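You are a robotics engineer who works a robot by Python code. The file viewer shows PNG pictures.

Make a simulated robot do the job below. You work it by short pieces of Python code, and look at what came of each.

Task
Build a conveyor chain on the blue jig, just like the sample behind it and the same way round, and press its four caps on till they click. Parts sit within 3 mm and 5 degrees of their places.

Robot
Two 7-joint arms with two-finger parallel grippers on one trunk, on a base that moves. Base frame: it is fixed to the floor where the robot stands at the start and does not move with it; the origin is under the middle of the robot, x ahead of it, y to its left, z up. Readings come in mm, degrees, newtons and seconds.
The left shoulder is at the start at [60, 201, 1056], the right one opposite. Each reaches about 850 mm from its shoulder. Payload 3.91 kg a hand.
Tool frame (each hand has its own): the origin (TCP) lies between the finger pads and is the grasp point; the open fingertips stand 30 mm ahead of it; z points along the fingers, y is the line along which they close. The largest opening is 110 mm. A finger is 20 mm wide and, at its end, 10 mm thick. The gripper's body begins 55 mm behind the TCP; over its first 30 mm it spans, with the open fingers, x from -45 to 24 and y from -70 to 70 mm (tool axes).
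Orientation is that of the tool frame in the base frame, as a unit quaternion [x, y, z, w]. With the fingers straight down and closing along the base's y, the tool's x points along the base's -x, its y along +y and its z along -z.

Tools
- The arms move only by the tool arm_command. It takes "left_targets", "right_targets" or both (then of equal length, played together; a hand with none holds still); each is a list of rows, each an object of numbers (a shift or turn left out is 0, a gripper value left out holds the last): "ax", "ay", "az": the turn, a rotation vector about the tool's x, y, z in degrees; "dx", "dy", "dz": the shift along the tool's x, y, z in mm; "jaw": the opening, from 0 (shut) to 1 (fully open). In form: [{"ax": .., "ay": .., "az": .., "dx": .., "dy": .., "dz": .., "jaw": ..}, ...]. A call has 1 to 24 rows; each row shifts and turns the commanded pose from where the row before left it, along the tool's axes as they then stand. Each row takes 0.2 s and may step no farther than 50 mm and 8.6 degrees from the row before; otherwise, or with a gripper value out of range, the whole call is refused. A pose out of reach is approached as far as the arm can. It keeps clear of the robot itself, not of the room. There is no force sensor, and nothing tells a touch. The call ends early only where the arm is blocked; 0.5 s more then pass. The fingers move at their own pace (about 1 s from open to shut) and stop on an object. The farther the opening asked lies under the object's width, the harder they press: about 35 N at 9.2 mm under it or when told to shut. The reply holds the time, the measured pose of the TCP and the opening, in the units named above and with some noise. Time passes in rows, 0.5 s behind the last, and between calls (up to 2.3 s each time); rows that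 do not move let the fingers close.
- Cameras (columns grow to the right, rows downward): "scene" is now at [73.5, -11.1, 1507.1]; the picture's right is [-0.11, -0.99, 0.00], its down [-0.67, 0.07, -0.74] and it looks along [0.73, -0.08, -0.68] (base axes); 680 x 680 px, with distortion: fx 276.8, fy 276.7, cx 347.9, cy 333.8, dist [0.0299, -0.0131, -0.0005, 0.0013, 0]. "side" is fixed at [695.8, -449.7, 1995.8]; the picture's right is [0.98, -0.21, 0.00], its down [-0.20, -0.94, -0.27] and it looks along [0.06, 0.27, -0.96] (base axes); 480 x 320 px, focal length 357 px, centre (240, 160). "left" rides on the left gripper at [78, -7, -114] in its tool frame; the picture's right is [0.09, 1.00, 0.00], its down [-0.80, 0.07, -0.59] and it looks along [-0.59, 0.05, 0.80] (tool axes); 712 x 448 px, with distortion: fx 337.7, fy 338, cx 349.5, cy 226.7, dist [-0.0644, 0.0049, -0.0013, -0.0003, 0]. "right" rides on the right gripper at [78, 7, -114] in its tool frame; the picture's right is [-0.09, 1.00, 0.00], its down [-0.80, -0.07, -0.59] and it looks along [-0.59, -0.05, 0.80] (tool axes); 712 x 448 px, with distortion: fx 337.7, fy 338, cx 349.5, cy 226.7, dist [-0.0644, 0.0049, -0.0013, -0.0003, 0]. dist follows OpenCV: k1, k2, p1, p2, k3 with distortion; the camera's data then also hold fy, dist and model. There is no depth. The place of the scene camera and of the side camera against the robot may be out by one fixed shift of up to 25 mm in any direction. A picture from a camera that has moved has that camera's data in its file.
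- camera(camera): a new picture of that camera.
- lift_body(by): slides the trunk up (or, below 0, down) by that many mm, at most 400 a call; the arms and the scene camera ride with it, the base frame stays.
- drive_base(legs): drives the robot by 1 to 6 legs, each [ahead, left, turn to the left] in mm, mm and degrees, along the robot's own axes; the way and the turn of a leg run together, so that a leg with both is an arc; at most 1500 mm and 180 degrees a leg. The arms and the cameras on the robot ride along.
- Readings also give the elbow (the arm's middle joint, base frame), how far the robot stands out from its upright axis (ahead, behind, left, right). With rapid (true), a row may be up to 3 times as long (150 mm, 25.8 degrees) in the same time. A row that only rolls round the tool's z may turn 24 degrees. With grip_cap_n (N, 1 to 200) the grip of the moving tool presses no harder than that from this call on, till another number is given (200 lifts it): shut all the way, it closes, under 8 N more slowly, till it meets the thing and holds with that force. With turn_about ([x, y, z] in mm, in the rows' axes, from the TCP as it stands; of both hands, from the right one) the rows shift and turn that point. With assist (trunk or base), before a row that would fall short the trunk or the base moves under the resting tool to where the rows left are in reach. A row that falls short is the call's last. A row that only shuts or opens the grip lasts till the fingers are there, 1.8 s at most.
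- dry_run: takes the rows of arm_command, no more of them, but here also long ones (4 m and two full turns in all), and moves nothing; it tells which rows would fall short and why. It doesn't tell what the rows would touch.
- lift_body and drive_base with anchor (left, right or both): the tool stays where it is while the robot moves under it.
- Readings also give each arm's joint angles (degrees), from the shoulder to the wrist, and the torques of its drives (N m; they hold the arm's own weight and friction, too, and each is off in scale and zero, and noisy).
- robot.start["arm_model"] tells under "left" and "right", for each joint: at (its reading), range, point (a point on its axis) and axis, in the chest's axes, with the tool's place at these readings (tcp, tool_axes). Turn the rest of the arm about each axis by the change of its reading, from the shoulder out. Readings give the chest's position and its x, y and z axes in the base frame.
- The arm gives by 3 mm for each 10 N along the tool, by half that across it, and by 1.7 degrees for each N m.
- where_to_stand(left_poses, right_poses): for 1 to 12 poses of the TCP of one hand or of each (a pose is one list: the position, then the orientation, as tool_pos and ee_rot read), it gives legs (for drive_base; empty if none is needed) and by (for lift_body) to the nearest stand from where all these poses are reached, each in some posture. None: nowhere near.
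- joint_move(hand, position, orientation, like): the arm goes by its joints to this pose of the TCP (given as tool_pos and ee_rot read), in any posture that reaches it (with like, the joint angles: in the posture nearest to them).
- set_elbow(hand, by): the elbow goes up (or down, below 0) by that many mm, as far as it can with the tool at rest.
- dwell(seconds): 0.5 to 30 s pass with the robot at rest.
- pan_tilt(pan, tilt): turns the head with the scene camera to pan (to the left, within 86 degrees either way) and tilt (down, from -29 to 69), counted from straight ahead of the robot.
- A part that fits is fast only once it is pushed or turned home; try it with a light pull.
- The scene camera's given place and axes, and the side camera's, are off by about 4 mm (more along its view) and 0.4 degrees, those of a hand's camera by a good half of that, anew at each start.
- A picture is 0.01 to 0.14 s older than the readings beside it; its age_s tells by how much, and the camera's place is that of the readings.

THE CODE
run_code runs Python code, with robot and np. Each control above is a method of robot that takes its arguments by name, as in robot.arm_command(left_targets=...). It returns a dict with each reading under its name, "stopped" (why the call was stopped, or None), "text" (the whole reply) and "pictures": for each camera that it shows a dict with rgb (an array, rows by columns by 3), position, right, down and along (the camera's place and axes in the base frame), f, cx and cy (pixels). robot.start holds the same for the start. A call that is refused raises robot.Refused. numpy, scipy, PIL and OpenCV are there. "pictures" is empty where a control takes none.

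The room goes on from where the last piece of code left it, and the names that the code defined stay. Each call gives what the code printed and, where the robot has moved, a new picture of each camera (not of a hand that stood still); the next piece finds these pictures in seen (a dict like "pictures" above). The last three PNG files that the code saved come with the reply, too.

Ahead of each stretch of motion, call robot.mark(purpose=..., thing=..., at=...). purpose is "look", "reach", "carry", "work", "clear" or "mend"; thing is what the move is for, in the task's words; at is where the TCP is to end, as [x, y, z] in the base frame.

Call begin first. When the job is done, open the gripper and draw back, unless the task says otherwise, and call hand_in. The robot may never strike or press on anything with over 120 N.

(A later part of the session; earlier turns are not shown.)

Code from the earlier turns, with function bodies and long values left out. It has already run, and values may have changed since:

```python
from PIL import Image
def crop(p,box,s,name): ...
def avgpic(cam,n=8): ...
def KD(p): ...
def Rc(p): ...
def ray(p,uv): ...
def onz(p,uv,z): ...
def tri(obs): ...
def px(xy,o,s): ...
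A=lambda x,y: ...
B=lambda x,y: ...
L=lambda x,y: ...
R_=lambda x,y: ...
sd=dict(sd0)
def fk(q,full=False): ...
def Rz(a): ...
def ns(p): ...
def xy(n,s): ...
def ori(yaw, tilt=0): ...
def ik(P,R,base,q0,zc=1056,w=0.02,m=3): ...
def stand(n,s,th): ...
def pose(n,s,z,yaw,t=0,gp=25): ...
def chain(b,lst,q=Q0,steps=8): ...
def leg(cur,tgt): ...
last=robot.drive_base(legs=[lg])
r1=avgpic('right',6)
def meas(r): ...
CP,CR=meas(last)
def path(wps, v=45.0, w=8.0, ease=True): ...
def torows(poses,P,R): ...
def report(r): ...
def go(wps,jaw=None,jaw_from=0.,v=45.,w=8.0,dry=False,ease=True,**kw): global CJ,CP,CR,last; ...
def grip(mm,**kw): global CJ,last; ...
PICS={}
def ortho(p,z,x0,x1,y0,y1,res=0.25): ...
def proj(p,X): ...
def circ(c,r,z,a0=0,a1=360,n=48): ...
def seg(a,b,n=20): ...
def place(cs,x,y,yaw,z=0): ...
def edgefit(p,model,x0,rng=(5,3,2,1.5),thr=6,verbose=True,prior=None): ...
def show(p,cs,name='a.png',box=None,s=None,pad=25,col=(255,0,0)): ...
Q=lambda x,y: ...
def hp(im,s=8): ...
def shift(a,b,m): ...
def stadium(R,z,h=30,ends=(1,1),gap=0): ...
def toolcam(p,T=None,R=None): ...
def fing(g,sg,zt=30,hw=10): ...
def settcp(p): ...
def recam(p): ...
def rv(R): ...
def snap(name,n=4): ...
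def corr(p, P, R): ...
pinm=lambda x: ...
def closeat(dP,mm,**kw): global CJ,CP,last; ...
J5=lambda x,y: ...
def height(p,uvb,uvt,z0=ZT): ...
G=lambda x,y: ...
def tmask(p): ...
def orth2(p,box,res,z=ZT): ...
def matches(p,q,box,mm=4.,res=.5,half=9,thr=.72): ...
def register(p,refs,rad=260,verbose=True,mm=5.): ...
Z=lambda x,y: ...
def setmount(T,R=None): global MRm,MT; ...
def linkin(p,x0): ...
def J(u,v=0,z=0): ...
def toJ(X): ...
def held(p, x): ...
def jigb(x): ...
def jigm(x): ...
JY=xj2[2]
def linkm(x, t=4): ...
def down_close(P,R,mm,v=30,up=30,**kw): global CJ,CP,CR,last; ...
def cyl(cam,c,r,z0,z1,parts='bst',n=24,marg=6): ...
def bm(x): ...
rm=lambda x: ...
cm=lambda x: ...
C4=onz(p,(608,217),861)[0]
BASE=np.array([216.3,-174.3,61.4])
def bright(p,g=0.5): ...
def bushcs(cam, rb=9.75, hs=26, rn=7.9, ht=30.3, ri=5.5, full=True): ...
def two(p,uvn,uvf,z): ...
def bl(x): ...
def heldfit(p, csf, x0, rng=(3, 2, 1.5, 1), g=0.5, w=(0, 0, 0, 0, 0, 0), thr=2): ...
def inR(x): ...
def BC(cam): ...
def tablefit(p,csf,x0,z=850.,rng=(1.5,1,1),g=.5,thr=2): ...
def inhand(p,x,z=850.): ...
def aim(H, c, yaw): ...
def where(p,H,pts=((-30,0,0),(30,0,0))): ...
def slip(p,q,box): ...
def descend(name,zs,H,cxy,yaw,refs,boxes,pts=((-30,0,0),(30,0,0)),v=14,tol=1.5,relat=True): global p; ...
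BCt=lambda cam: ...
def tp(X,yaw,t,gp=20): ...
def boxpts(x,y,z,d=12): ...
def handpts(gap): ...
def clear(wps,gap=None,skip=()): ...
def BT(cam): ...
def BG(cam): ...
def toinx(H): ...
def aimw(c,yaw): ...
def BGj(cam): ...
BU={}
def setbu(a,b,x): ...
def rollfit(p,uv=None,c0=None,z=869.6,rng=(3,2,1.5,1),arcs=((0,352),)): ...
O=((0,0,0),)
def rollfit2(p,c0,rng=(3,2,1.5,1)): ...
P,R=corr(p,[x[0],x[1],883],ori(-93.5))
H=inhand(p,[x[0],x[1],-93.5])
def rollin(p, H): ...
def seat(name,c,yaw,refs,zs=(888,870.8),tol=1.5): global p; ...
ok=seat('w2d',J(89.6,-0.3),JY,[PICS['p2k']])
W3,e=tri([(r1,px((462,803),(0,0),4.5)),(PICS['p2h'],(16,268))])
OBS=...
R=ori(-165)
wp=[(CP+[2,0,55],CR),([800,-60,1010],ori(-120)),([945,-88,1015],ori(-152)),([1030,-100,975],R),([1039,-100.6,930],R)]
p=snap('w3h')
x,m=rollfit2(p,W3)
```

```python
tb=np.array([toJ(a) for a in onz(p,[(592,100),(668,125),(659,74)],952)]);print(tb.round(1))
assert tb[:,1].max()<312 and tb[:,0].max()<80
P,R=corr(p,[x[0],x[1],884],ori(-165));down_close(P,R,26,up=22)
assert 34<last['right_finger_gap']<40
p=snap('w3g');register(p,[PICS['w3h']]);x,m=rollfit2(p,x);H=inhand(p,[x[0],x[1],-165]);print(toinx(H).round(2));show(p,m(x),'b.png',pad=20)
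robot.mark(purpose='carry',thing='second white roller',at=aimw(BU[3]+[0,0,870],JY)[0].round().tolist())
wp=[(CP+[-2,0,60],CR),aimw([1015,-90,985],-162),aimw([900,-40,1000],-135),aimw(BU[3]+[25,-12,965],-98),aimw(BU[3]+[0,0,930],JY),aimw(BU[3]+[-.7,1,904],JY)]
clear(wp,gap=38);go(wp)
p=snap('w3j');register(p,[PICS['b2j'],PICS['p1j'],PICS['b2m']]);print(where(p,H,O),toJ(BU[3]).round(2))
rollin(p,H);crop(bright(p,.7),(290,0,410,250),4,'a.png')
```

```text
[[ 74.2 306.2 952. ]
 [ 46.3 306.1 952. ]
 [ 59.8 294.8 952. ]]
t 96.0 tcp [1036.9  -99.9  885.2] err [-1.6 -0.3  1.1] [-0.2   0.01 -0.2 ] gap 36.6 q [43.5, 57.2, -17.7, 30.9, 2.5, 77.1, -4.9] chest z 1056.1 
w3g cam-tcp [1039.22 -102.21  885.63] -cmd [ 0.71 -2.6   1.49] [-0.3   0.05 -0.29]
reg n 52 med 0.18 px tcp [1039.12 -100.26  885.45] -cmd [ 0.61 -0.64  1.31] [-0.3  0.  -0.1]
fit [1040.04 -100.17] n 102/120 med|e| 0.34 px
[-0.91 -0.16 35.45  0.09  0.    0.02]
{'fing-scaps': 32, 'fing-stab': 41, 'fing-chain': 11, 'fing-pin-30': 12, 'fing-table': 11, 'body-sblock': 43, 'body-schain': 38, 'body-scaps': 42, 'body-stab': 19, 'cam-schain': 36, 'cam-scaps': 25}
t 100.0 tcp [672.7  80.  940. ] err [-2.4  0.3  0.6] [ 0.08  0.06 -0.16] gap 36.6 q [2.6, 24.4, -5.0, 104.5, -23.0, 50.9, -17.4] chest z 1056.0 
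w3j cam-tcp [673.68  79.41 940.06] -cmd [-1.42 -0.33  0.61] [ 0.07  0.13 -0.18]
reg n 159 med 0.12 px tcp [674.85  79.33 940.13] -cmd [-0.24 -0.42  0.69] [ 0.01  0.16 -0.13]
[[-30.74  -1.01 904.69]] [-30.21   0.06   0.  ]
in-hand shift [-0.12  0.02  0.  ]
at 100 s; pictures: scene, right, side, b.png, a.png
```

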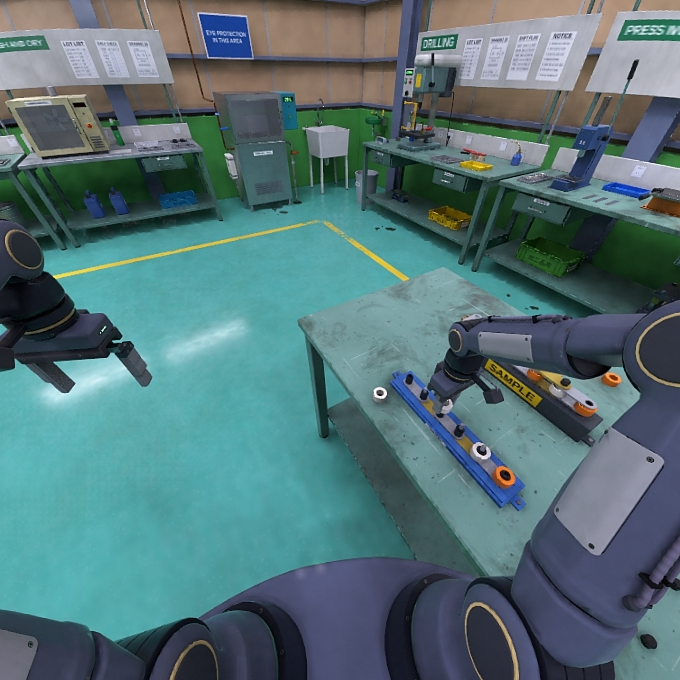

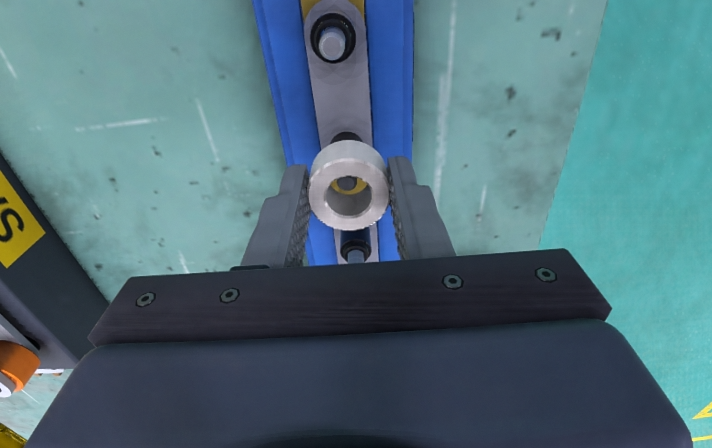

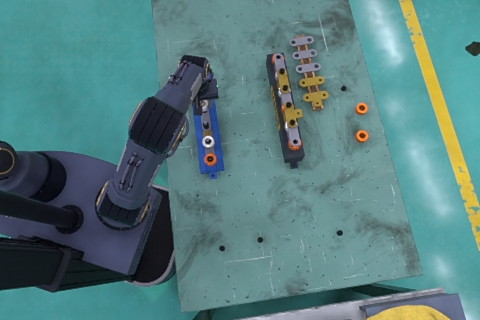

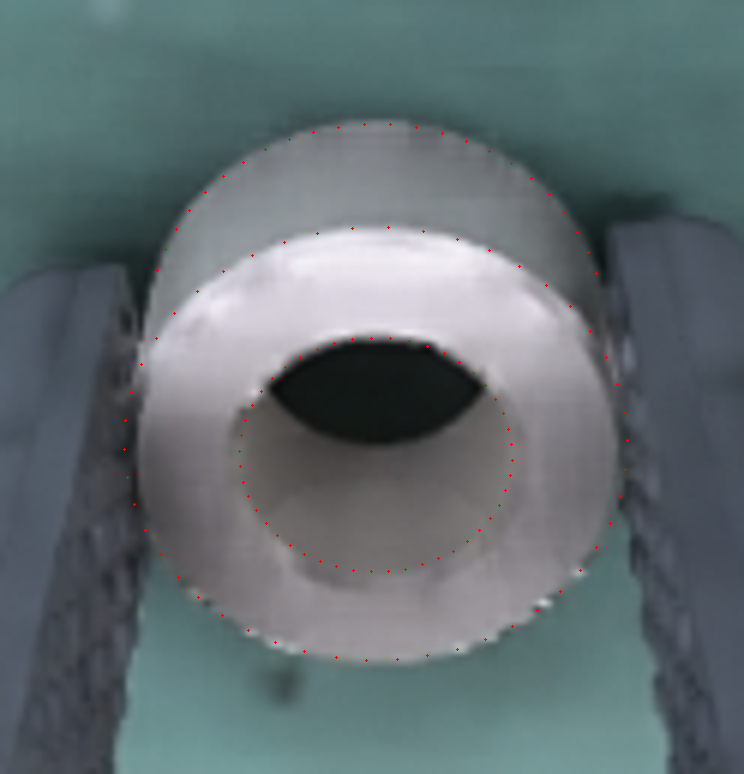

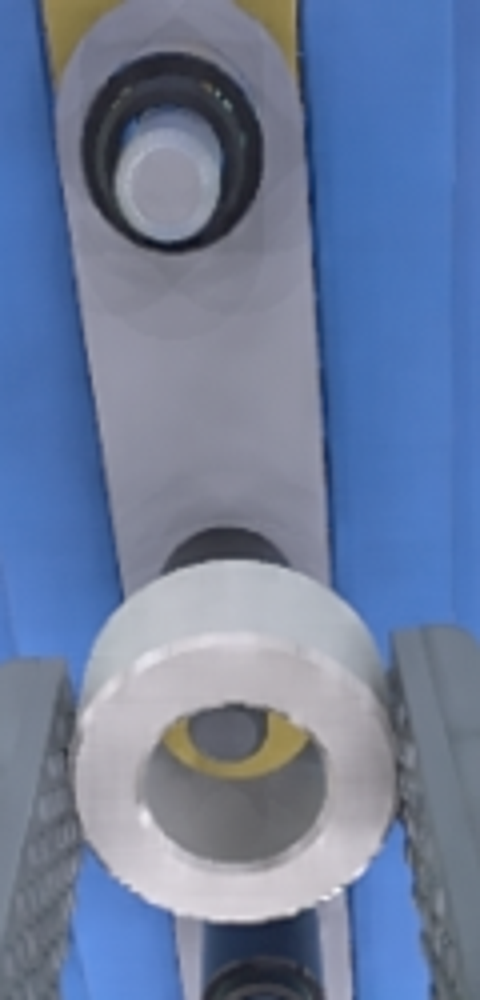

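```python
ok=seat('w3d',J(-30.1,-0.4),JY,[PICS['b2m']],zs=(888,870.6))
assert ok
robot.mark(purpose='clear',thing='second white roller',at=CP.round().tolist());grip(56)
p=snap('w3m');register(p,[PICS['b2m'],PICS['w3d1']])
def rollon(p,c,name='b.png'):
    m=lambda x:[circ(x[:2],19.1,x[2],0,352,60),circ(x[:2],10.35,x[2],JY-60,JY+60,20)];x=edgefit(p,m,[*c[:2],890],rng=(2,1.5,1),thr=3);print('roller',toJ(x).round(2));show(bright(p,.7),m(x),name,pad=30,s=4)
rollon(p,BU[3])
q=PICS['b1k'];W1,m=rollfit2(q,onz(q,(490,185),869.5)[0]);print(toJ([*W1,0]))
robot.mark(purpose='reach',thing='third white roller',at=[*W1.round(),883])
wp=[(CP+[0,0,50],CR),([625,165,958],ori(JY)),([*W1,922],ori(JY))]
clear(wp+[([*W1,883],ori(JY))]);go(wp)
p=snap('w1h');register(p,[PICS['b1j'],PICS['b1k'],r1]);x,m=rollfit2(p,W1);show(p,m(x),pad=20,s=4)
```

```text
t 101.0 tcp [674.2  79.3 923.5] err [-1.4  0.2  0.7] [0.02 0.3  0.19] gap 36.6 q [3.3, 26.3, -5.4, 105.2, -23.7, 48.1, -17.6] chest z 1056.0 
w3d0 cam-tcp [674.78  77.94 924.07] -cmd [-0.79 -1.15  1.31] [-0.01  0.13  0.22]
reg n 104 med 0.13 px tcp [676.08  78.54 923.69] -cmd [ 0.52 -0.54  0.93] [0.   0.28 0.21]
[-30.01   0.29 888.24]
in-hand shift [-0.1   0.03  0.  ]
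t 102.0 tcp [673.7  79.5 906.1] err [-1.9  0.4  1. ] [0.1  0.22 0.19] gap 36.6 q [3.9, 28.4, -5.9, 105.9, -24.3, 45.2, -17.2] chest z 1056.0 
w3d1 cam-tcp [674.19  77.77 906.59] -cmd [-1.38 -1.31  1.48] [0.01 0.16 0.16]
reg n 96 med 0.15 px tcp [676.01  78.33 906.09] -cmd [ 0.45 -0.75  0.98] [-0.01  0.26  0.26]
[-29.79   0.24 870.64]
in-hand shift [-0.05  0.05  0.  ]
t 102.9 tcp [673.4  79.5 906.5] err [-2.2  0.4  1.4] [-0.06  0.38  0.19] gap 56.1 q [3.8, 28.3, -5.9, 105.9, -24.2, 45.3, -17.2] chest z 1056.0 
w3m cam-tcp [673.85  77.74 907.  ] -cmd [-1.71 -1.34  1.89] [-0.05  0.18  0.16]
reg n 93 med 0.12 px tcp [675.72  78.26 906.48] -cmd [ 0.16 -0.82  1.36] [-0.05  0.28  0.25]
fit [675.92  79.04 890.69] n 67/80 med|e| 0.21 px
roller [-29.6    0.02 890.69]
fit [593.05 216.34] n 120/120 med|e| 0.18 px
[-161.62314757  -91.02554397    0.        ]
{'fing-chain': 9, 'fing-pin-90': 13, 'fing-pin-30': 15, 'fing-table': 3, 'body-chain': 40}
t 104.8 tcp [592.  214.8 922.1] err [-1.  -1.5  0.1] [-0.08  0.08  0.24] gap 56.1 q [-11.1, 42.4, -2.1, 87.8, -22.5, 55.4, -2.0] chest z 1056.0 
w1h cam-tcp [591.14 215.13 922.7 ] -cmd [-1.91 -1.21  0.7 ] [-0.07  0.03  0.16]
reg n 108 med 0.26 px tcp [593.09 213.85 921.79] -cmd [ 0.04 -2.49 -0.21] [-0.1   0.03  0.29]
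fit [593.4  216.11] n 117/120 med|e| 0.15 px
at 105 s; pictures: scene, right, side, b.png, a.png
```

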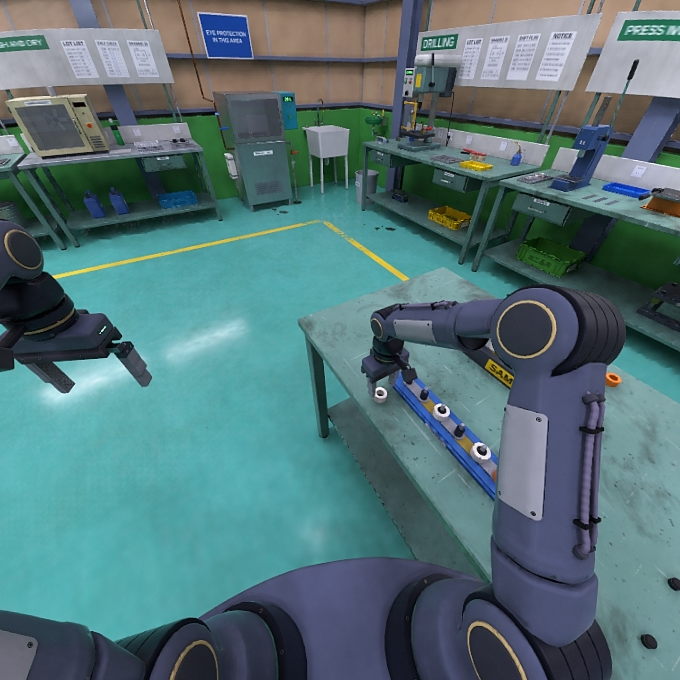

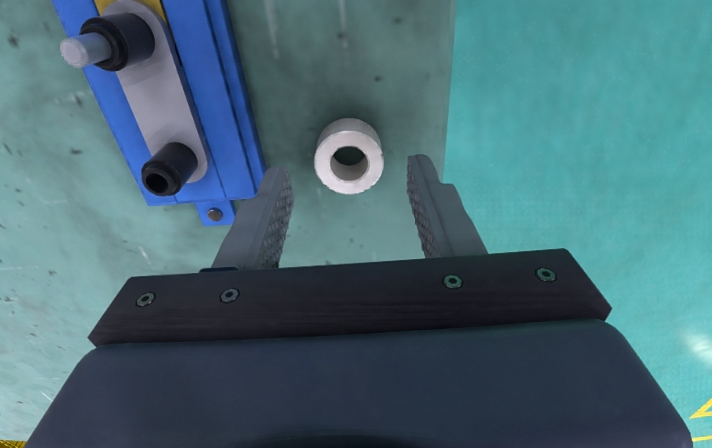

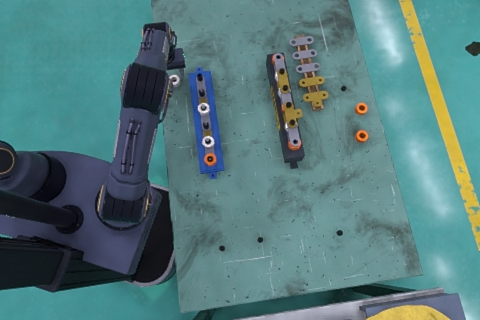

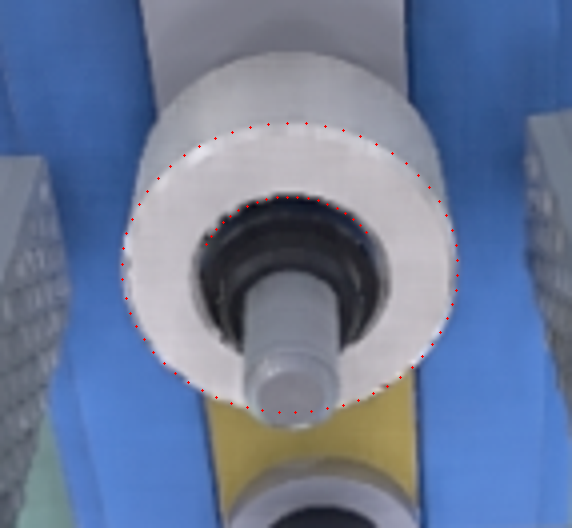

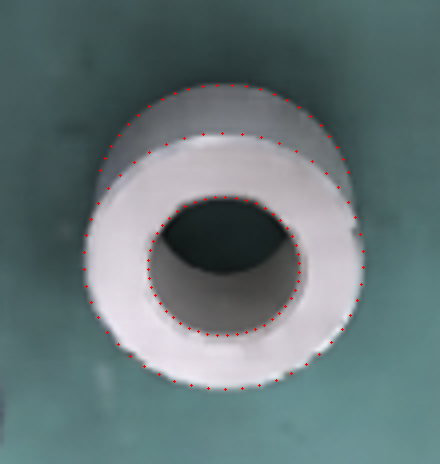

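```python
P,R=corr(p,[x[0],x[1],883],ori(JY));down_close(P,R,26,up=20)
assert 34<last['right_finger_gap']<40
p=snap('w1g');register(p,[PICS['w1h']]);x,m=rollfit2(p,x);H=inhand(p,[x[0],x[1],JY]);print(toinx(H).round(2))
robot.mark(purpose='carry',thing='third white roller',at=aimw(BU[2]+[0,0,870],JY)[0].round().tolist())
wp=[(CP+[2,-2,55],CR),aimw(BU[2]+[-30,25,945],JY),aimw(BU[2]+[-.5,1.8,930],JY),aimw(BU[2]+[-.5,1.8,904],JY)]
clear(wp,gap=38);go(wp)
p=snap('w1j');register(p,[PICS['b1j'],PICS['p1j'],PICS['b1m']]);print(where(p,H,O),toJ(BU[2]).round(2))
rollin(p,H);crop(bright(p,.7),(290,0,410,250),3,'a.png')
```

```text
t 106.5 tcp [592.1 219.3 885.7] err [-1.3  0.7  2.5] [-0.02 -0.05  0.12] gap 36.1 q [-10.3, 46.6, -3.0, 88.2, -23.3, 50.4, -0.9] chest z 1056.0 
w1g cam-tcp [591.47 218.24 885.91] -cmd [-1.9  -0.37  2.69] [ 0.03 -0.16  0.09]
reg n 20 med 0.30 px tcp [593.87 216.94 884.73] -cmd [ 0.51 -1.67  1.51] [-0.05 -0.1   0.08]
fit [593.91 216.25] n 107/120 med|e| 0.19 px
[ 0.71 -0.01 34.73  0.21 -0.05 -0.13]
{'fing-chain': 11, 'fing-pin-90': 12, 'fing-table': 10}
t 108.2 tcp [678.4 141.6 939.9] err [-0.8 -0.2  1.2] [-0.13  0.05  0.04] gap 35.9 q [-0.3, 32.8, -4.0, 92.9, -22.0, 55.1, -15.1] chest z 1056.0 
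w1j cam-tcp [677.91 139.71 940.26] -cmd [-1.25 -2.14  1.53] [-0.08  0.11 -0.05]
reg n 141 med 0.10 px tcp [679.7  140.71 939.21] -cmd [ 0.54 -1.14  0.48] [-0.    0.1   0.02]
[[-90.7    0.08 904.48]] [-90.04   0.14   0.  ]
in-hand shift [-0.05  0.03  0.  ]
at 108 s; pictures: scene, right, side, a.png
```

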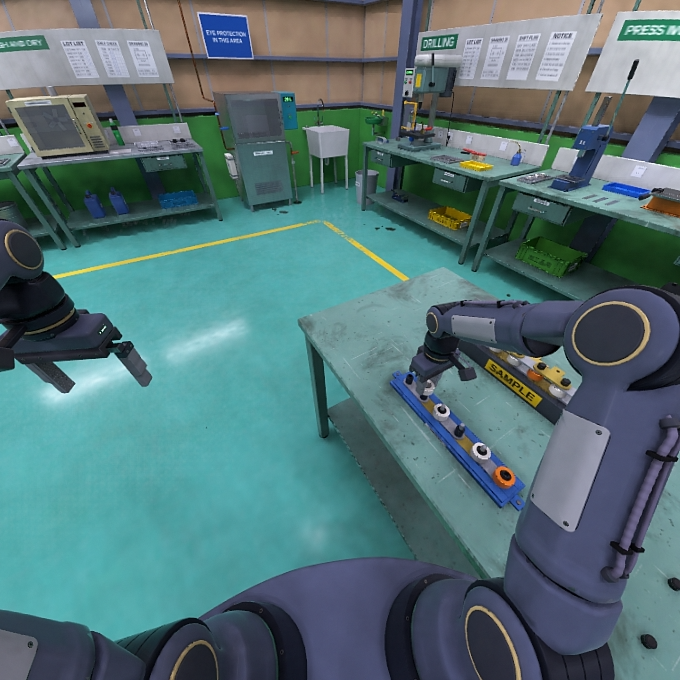

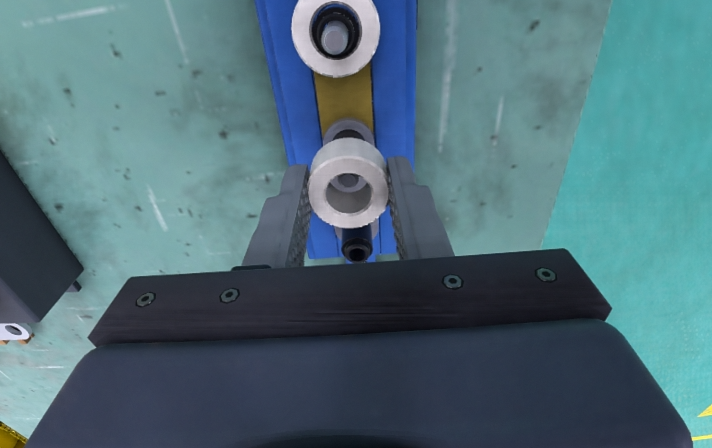

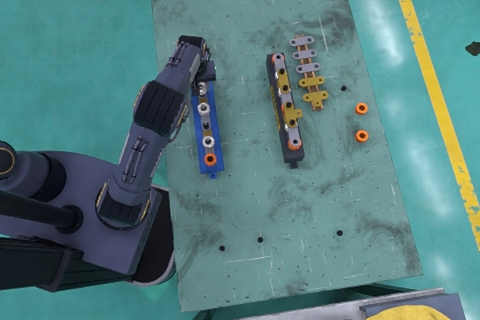

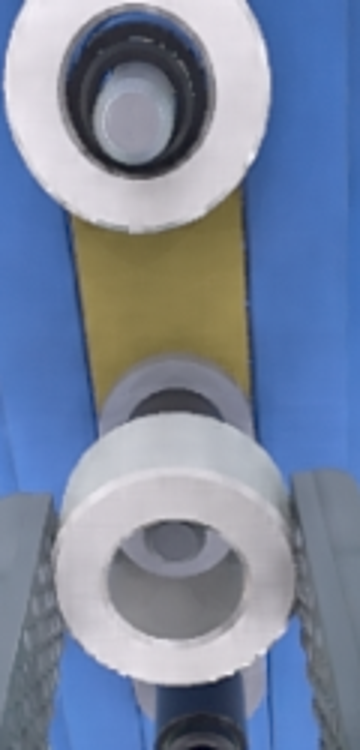

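```python
ok=seat('w1d',J(-90.1,0.0),JY,[PICS['b1m']],zs=(888,870.6))
assert ok
robot.mark(purpose='clear',thing='third white roller',at=CP.round().tolist());grip(56)
p=snap('w1m');register(p,[PICS['b1m'],PICS['w1d1']]);rollon(p,BU[2])
a=np.hstack([np.array(Image.fromarray(bright(PICS[k],.6)['rgb']).crop((520,0,712,280)).resize((576,840),Image.BICUBIC)) for k in('o3j','o3d1','b3j')]);Image.fromarray(a).save('a.png')
crop(bright(PICS['b1h'],.6),(480,60,712,448),3,'c.png')
```

```text
t 109.0 tcp [678.6 141.8 925.4] err [-0.4  0.5  3.2] [-0.13  0.15  0.06] gap 35.9 q [0.3, 34.3, -4.3, 93.7, -22.4, 52.8, -14.9] chest z 1056.0 
w1d0 cam-tcp [677.82 140.41 924.77] -cmd [-1.17 -0.84  2.53] [-0.01  0.09 -0.15]
reg n 105 med 0.11 px tcp [679.87 140.07 923.83] -cmd [ 0.88 -1.18  1.59] [ 0.    0.17 -0.03]
[-90.07   0.3  889.1 ]
in-hand shift [-0.05  0.05  0.  ]
t 109.9 tcp [678.1 140.8 907.3] err [-0.9 -0.5  3.6] [ 0.03 -0.01  0.06] gap 35.9 q [0.8, 36.1, -4.7, 94.3, -22.9, 50.1, -14.5] chest z 1056.1 
w1d1 cam-tcp [678.45 139.57 908.64] -cmd [-0.54 -1.69  4.9 ] [-0.05  0.01 -0.06]
reg n 93 med 0.09 px tcp [679.89 140.08 906.78] -cmd [ 0.9  -1.18  3.04] [0.05 0.1  0.  ]
[-90.11   0.37 872.05]
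in-hand shift [-0.12 -0.    0.  ]
t 110.7 tcp [678.2 140.5 905.6] err [-0.8 -0.8  1.9] [-0.13 -0.01  0.06] gap 55.8 q [0.7, 36.3, -4.8, 94.4, -22.9, 50.0, -14.4] chest z 1055.9 
w1m cam-tcp [677.61 139.86 905.12] -cmd [-1.38 -1.4   1.38] [-0.05  0.09 -0.07]
reg n 82 med 0.09 px tcp [679.54 140.08 904.87] -cmd [ 0.55 -1.17  1.13] [-0.07  0.06 -0.02]
fit [680.01 140.01 890.72] n 69/80 med|e| 0.16 px
roller [-90.71   0.4  890.72]
at 111 s; pictures: scene, right, side, b.png, a.png, c.png
```

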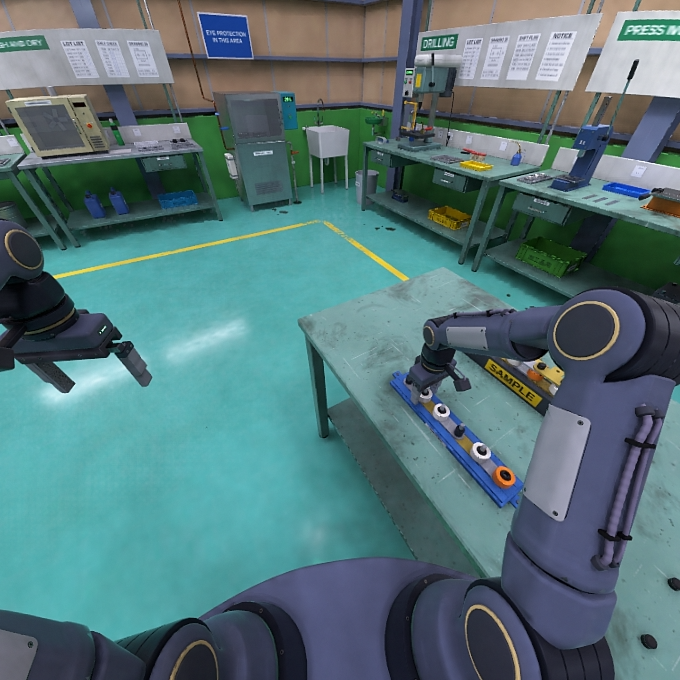

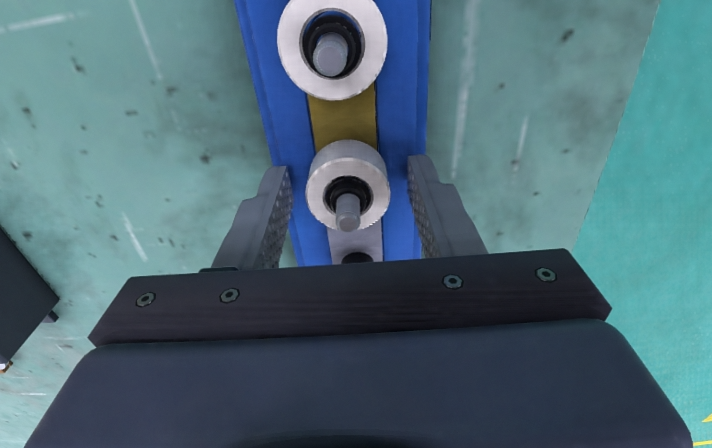

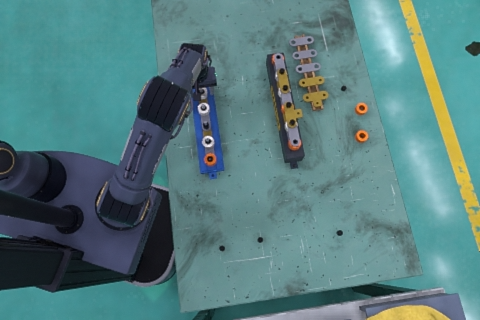

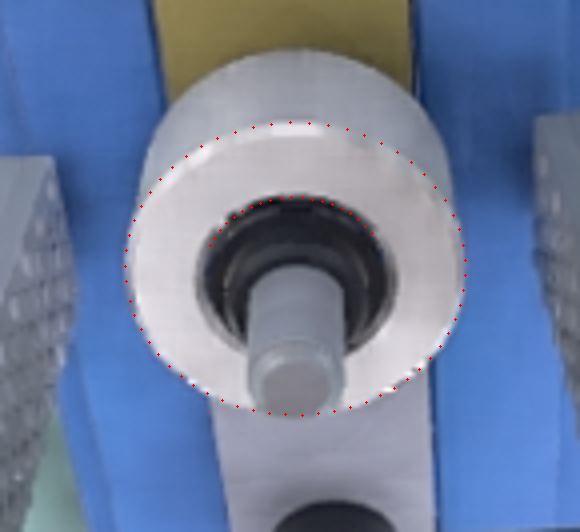

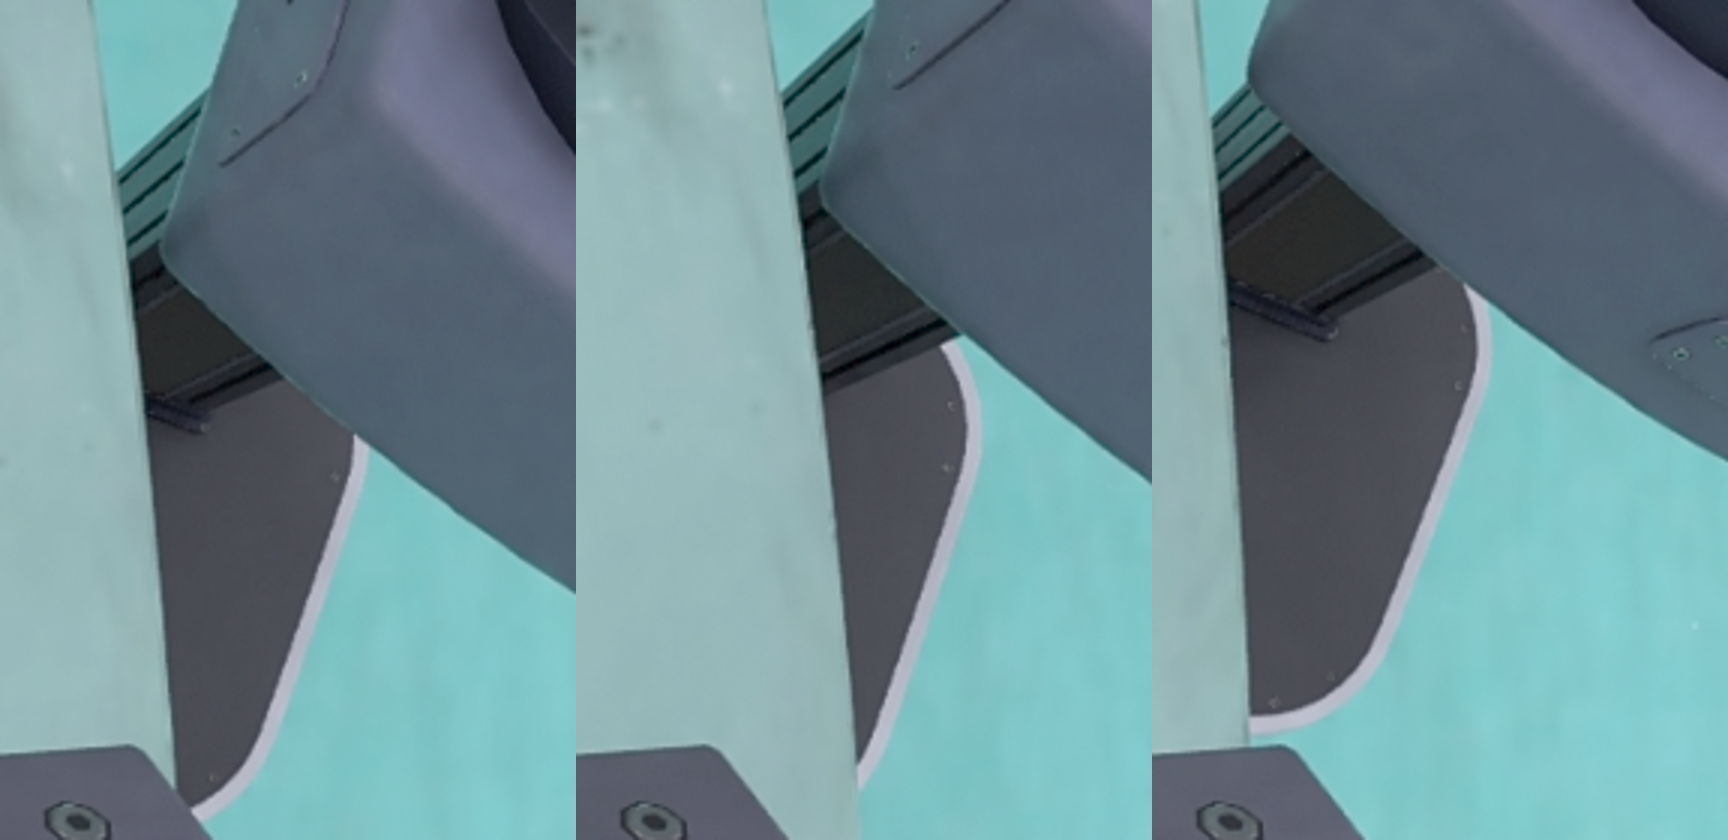

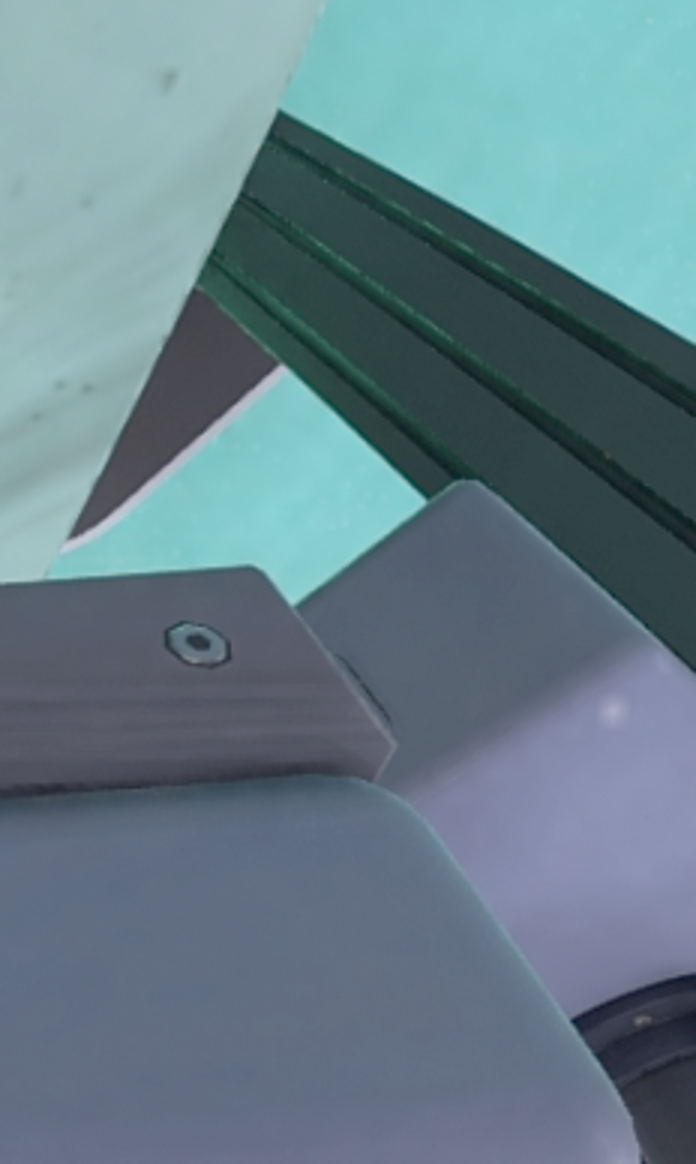

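```python
E=lambda x,y,k=0:px((x-576*k,y),(520,0),3)
def inrob(X): return (Rz(-BASE[2])@(X-[BASE[0],BASE[1],0])).round()
X,e=tri([(PICS['o3j'],E(162,250)),(PICS['o3d1'],E(822,195,1)),(PICS['b3j'],E(1248,80,2))]);print('corner',X.round(),ns(X).round(),inrob(X),e)
X,e=tri([(PICS['o3j'],E(236,132)),(PICS['o3d1'],E(913,49,1))]);print('screw',X.round(),ns(X).round(),inrob(X),e)
for k,uv in(('o3j',(569,150)),('w1h',(450,60)),('b1h',(555,137))): print('edge',ns(onz(PICS[k],uv,850)[0]).round())
for z in(200,230,260): print('base',z,[inrob(a) for a in onz(PICS['b3j'],[E(1490,350,2),E(1385,660,2),E(1280,730,2)],z)])
q=PICS['w3h'];crop(q,(480,140,712,300),6,'a.png')
for z in(868,872): a=onz(q,[(599.5,182),(672,198),(614.5,265),(671,275),(538,213)],z);print(z,[toJ(b).round(1).tolist() for b in a],np.linalg.norm(a[1]-a[2]))
O1=onz(PICS['b3h'],(83,303),869.6)[0];O2=onz(PICS['b3h'],(206,250),869.6)[0];C1=onz(PICS['b3h'],(43,403),861)[0];C2=onz(PICS['b3h'],(693,168),861)[0]
C3=np.array([766.9,-378.9,861])
for k,a in dict(O1=O1,O2=O2,C1=C1,C2=C2,C3=C3,C4=C4).items(): print(k,a.round(1),ns(a).round())
```

```text
corner [ 478. -172.  809.] [ 488. -140.] [ 127. -229.  809.] [array([0.1, 0.5]), array([-0.4, -0.3]), array([ 0.3, -0.3])]
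screw [ 476. -188.  840.] [ 487. -155.] [ 112. -234.  840.] [array([-0.1, -0.1]), array([0.1, 0.1])]
edge [523. -77.]
edge [521. 211.]
edge [ 522. -444.]
base 200 [array([-179.,  255.,  200.]), array([117., 266., 200.]), array([210., 199., 200.])]
base 230 [array([-162.,  236.,  230.]), array([125., 246., 230.]), array([215., 182., 230.])]
base 260 [array([-144.,  217.,  260.]), array([132., 227., 260.]), array([219., 165., 260.])]
868 [[-25.8, 355.9, 868.0], [-83.1, 353.4, 868.0], [-84.6, 413.4, 868.0], [-140.1, 411.9, 868.0], [-0.1, 385.9, 868.0]] 59.998149244272355
872 [[-22.0, 354.6, 872.0], [-77.9, 352.1, 872.0], [-79.5, 410.8, 872.0], [-133.7, 409.3, 872.0], [3.1, 383.9, 872.0]] 58.6508265211629
O1 [1202.3  -23.1  869.6] [1201.   59.]
O2 [1175.6 -118.3  869.6] [1181.  -38.]
C1 [1168.3   65.4  861. ] [1161.  145.]
C2 [1017.4 -406.4  861. ] [1043. -336.]
C3 [ 766.9 -378.9  861. ] [ 791. -326.]
C4 [ 645.9 -380.5  861. ] [ 670. -336.]
at 111 s; pictures: a.png
```

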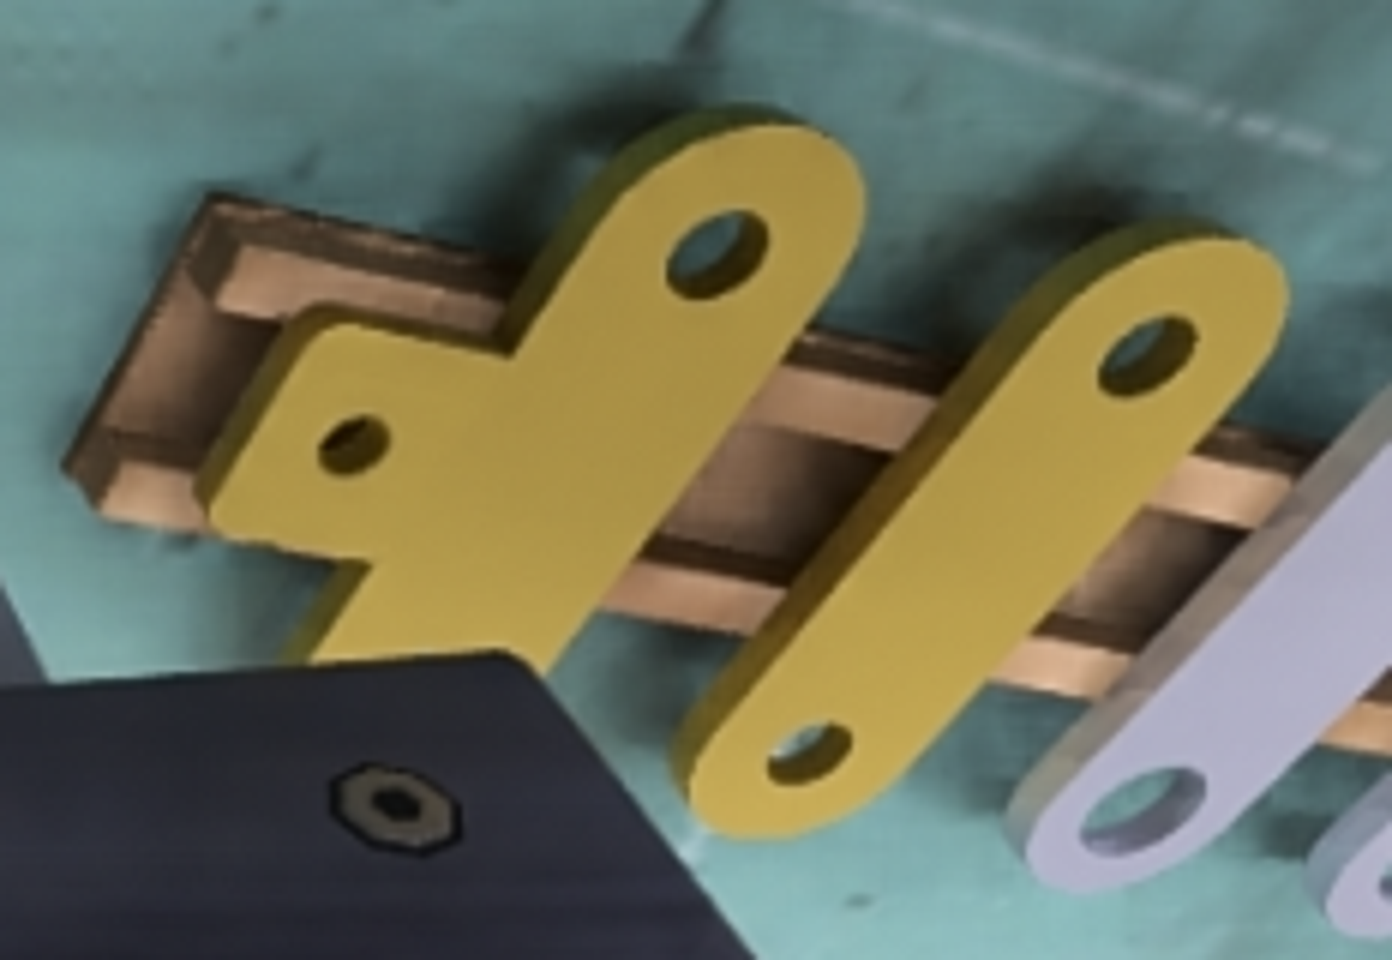

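```python
OBS['rack']=((-275,20),(335,432),(800,870))
fin=tp([*O2[:2],863.6],-13,40,22.6)
wp=[(CP+[0,0,58],CR),tp([850,20,1010],-62,15,22.6),tp([1020,-65,1010],-30,32,22.6),tp([1150,-112,960],-13,40,22.6),tp([*O2[:2],915],-13,40,22.6)]
clear(wp+[fin]);go(wp+[fin],dry=True)
print(ik(*fin,BASE,np.array([45,56,-5,35,-25,45,-150.])))
```

```text
{'fing-scaps': 31, 'fing-stab': 45, 'fing-chain': 8, 'fing-pin-90': 21, 'fing-table': 2, 'body-rack': 41, 'body-table': 44}
18 rows every row is in reach
(array([  44.38490094,   62.09721919,  -12.63214605,   31.02146975,  -28.97369631,   38.29290895, -137.85157919]), np.float64(0.003117706730192957), array([ 743.46785459, -151.73582284, 1133.38899748]))
at 111 s; pictures: scene, side
```

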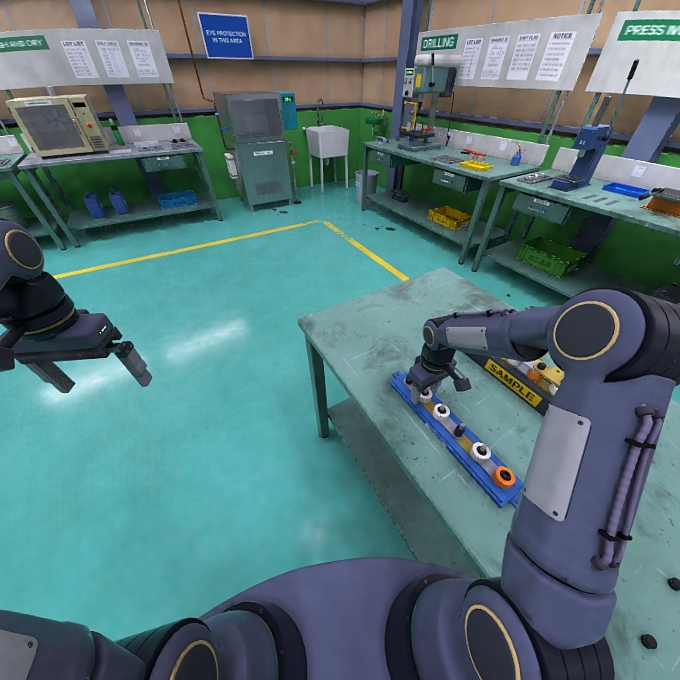

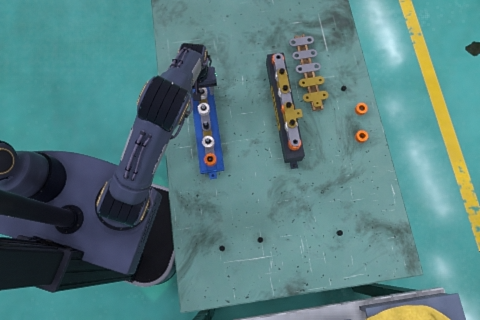

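```python
robot.mark(purpose='reach',thing='second orange roller',at=fin[0].round().tolist())
go(wp);print(last['right_elbow'])
p=snap('o2h');register(p,[PICS['b3h'],PICS['w3h'],PICS['b3g']])
x,m=rollfit(p,c0=O2,rng=(5,3,2,1.5,1));show(p,m(x),'b.png',pad=10,s=5)
```

```text
t 115.3 tcp [1160.3 -114.1  935.1] err [-1.1  0.9  2.8] [-0.08 -0.04 -0.23] gap 55.8 q [46.7, 56.2, 0.3, 32.2, -41.1, 44.4, -136.6] chest z 1055.0 
[735.8, -169.3, 1163.6]
o2h cam-tcp [1159.99 -114.84  934.57] -cmd [-1.46  0.21  2.26] [ 0.02  0.24 -0.23]
reg n 80 med 0.11 px tcp [1160.13 -114.62  933.52] -cmd [-1.31  0.43  1.21] [-0.15  0.1  -0.33]
fit [1174.97 -118.07   18.95   10.34] n 104/106 med|e| 0.15 px
at 115 s; pictures: scene, right, side, b.png
```

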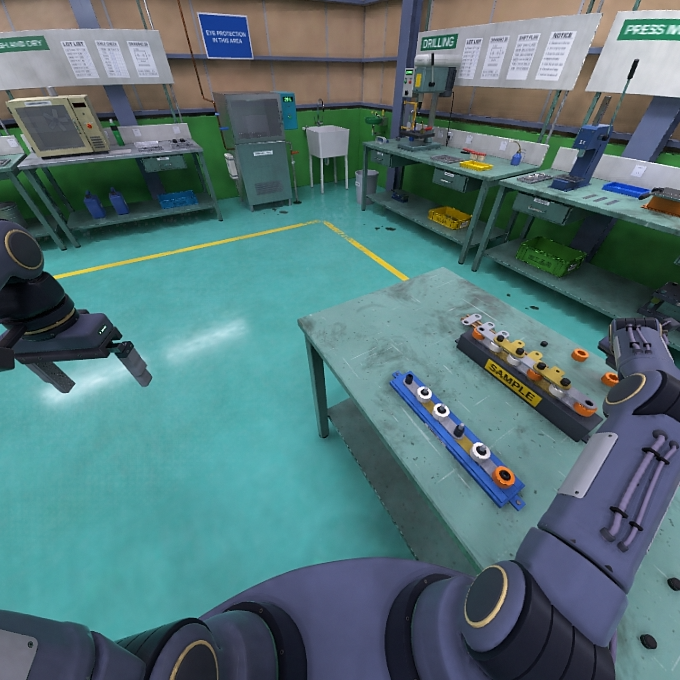

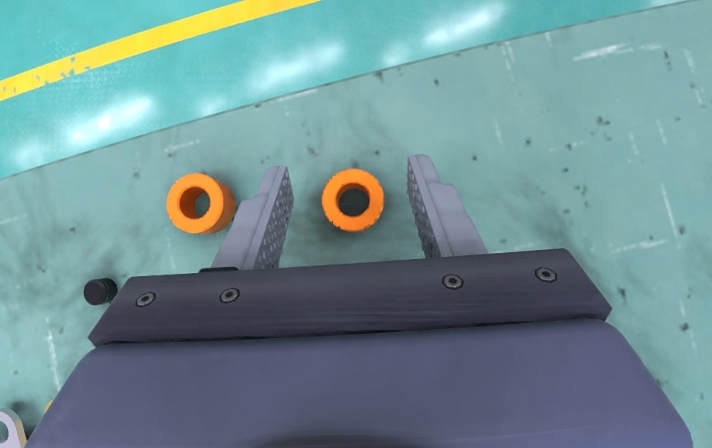

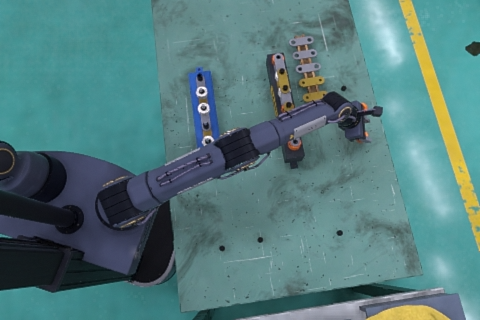

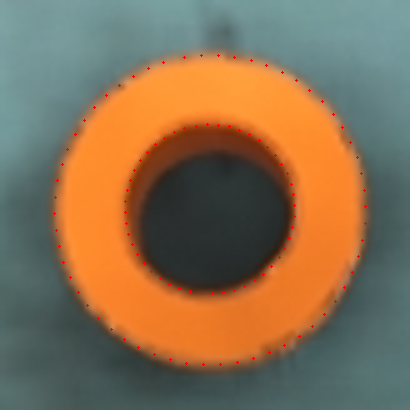

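```python
xo,_=rollfit(p,c0=O1);O1=np.r_[xo[:2],869.6];C1=onz(p,(97,292),861)[0];print(C1)
P,R=corr(p,*tp([x[0],x[1],864],-13,40,22.6));down_close(P,R,26,up=25)
assert 34<last['right_finger_gap']<40
p=snap('o2g');register(p,[PICS['o2h']]);x,m=rollfit(p,c0=x[:2]);H=inhand(p,[x[0],x[1],-13]);print(toinx(H).round(2))
robot.mark(purpose='carry',thing='second orange roller',at=aimw(BU[4]+[0,0,870],JY)[0].round().tolist())
wp=[(CP+[-8,0,55],CR),aimw([1090,-100,990],-22),aimw([900,-60,1000],-58),aimw(BU[4]+[30,-8,962],-90),aimw(BU[4]+[-.6,.6,930],JY),aimw(BU[4]+[-.6,.6,904],JY)]
clear(wp+[aimw(BU[4]+[0,0,870],JY)],gap=38);go(wp+[aimw(BU[4]+[0,0,870],JY)],dry=True);go(wp)
p=snap('o2j');register(p,[PICS['b3j'],PICS['p2j'],PICS['w2j']]);print(where(p,H,O),toJ(BU[4]).round(2))
rollin(p,H);crop(bright(p,.7),(290,0,410,250),4,'a.png')
m=lambda x:[circ(x[:2],3.8,913.6,n=30)]
x=edgefit(bright(p),m,BU[4][:2],rng=(2,1.5,1),thr=2);print(toJ([*x,0]).round(2))
```

```text
fit [1203.49  -22.15   18.95   10.28] n 106/106 med|e| 0.08 px
[1168.76499181   65.32407565  861.        ]
t 117.1 tcp [1161.  -114.6  880.9] err [-1.1  0.6  0.8] [ 0.34  0.04 -0.1 ] gap 36.6 q [47.7, 60.6, -0.9, 32.7, -41.9, 39.0, -134.0] chest z 1055.0 
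o2g cam-tcp [1161.69 -115.78  883.28] -cmd [-0.44 -0.55  3.17] [ 0.26  0.04 -0.07]
reg n 31 med 0.09 px tcp [1161.38 -114.22  880.98] -cmd [-0.75  1.01  0.87] [ 0.06  0.04 -0.17]
fit [1175.29 -117.27   19.01   10.31] n 94/106 med|e| 0.09 px
[-9.01  0.   32.88 -0.21 40.02 -0.36]
{'fing-scaps': 33, 'fing-chain': 0, 'fing-pin-30': 16, 'fing-pin30': 12, 'fing-pin90': 43, 'fing-table': 7, 'body-chain': 16, 'body-pin-90': 23, 'body-pin-30': 11, 'body-rack': 45}
17 rows every row is in reach
t 121.4 tcp [671.5  33.7 936. ] err [-0.9 -0.9  1. ] [0.   0.11 0.17] gap 36.6 q [-4.7, 41.6, -11.9, 89.7, -28.3, 87.4, -14.1] chest z 1055.6 
o2j cam-tcp [671.08  33.53 935.37] -cmd [-1.35 -1.05  0.39] [-0.08  0.15 -0.  ]
reg n 160 med 0.10 px tcp [673.16  33.36 935.55] -cmd [ 0.72 -1.21  0.57] [-0.02  0.15  0.11]
[[ 30.41   0.14 904.58]] [29.79  0.03  0.  ]
in-hand shift [-0.16  0.1   0.  ]
fit [672.22  19.4 ] n 13/30 med|e| 0.05 px
[30.16 -0.05  0.  ]
at 121 s; pictures: scene, right, side, a.png
```

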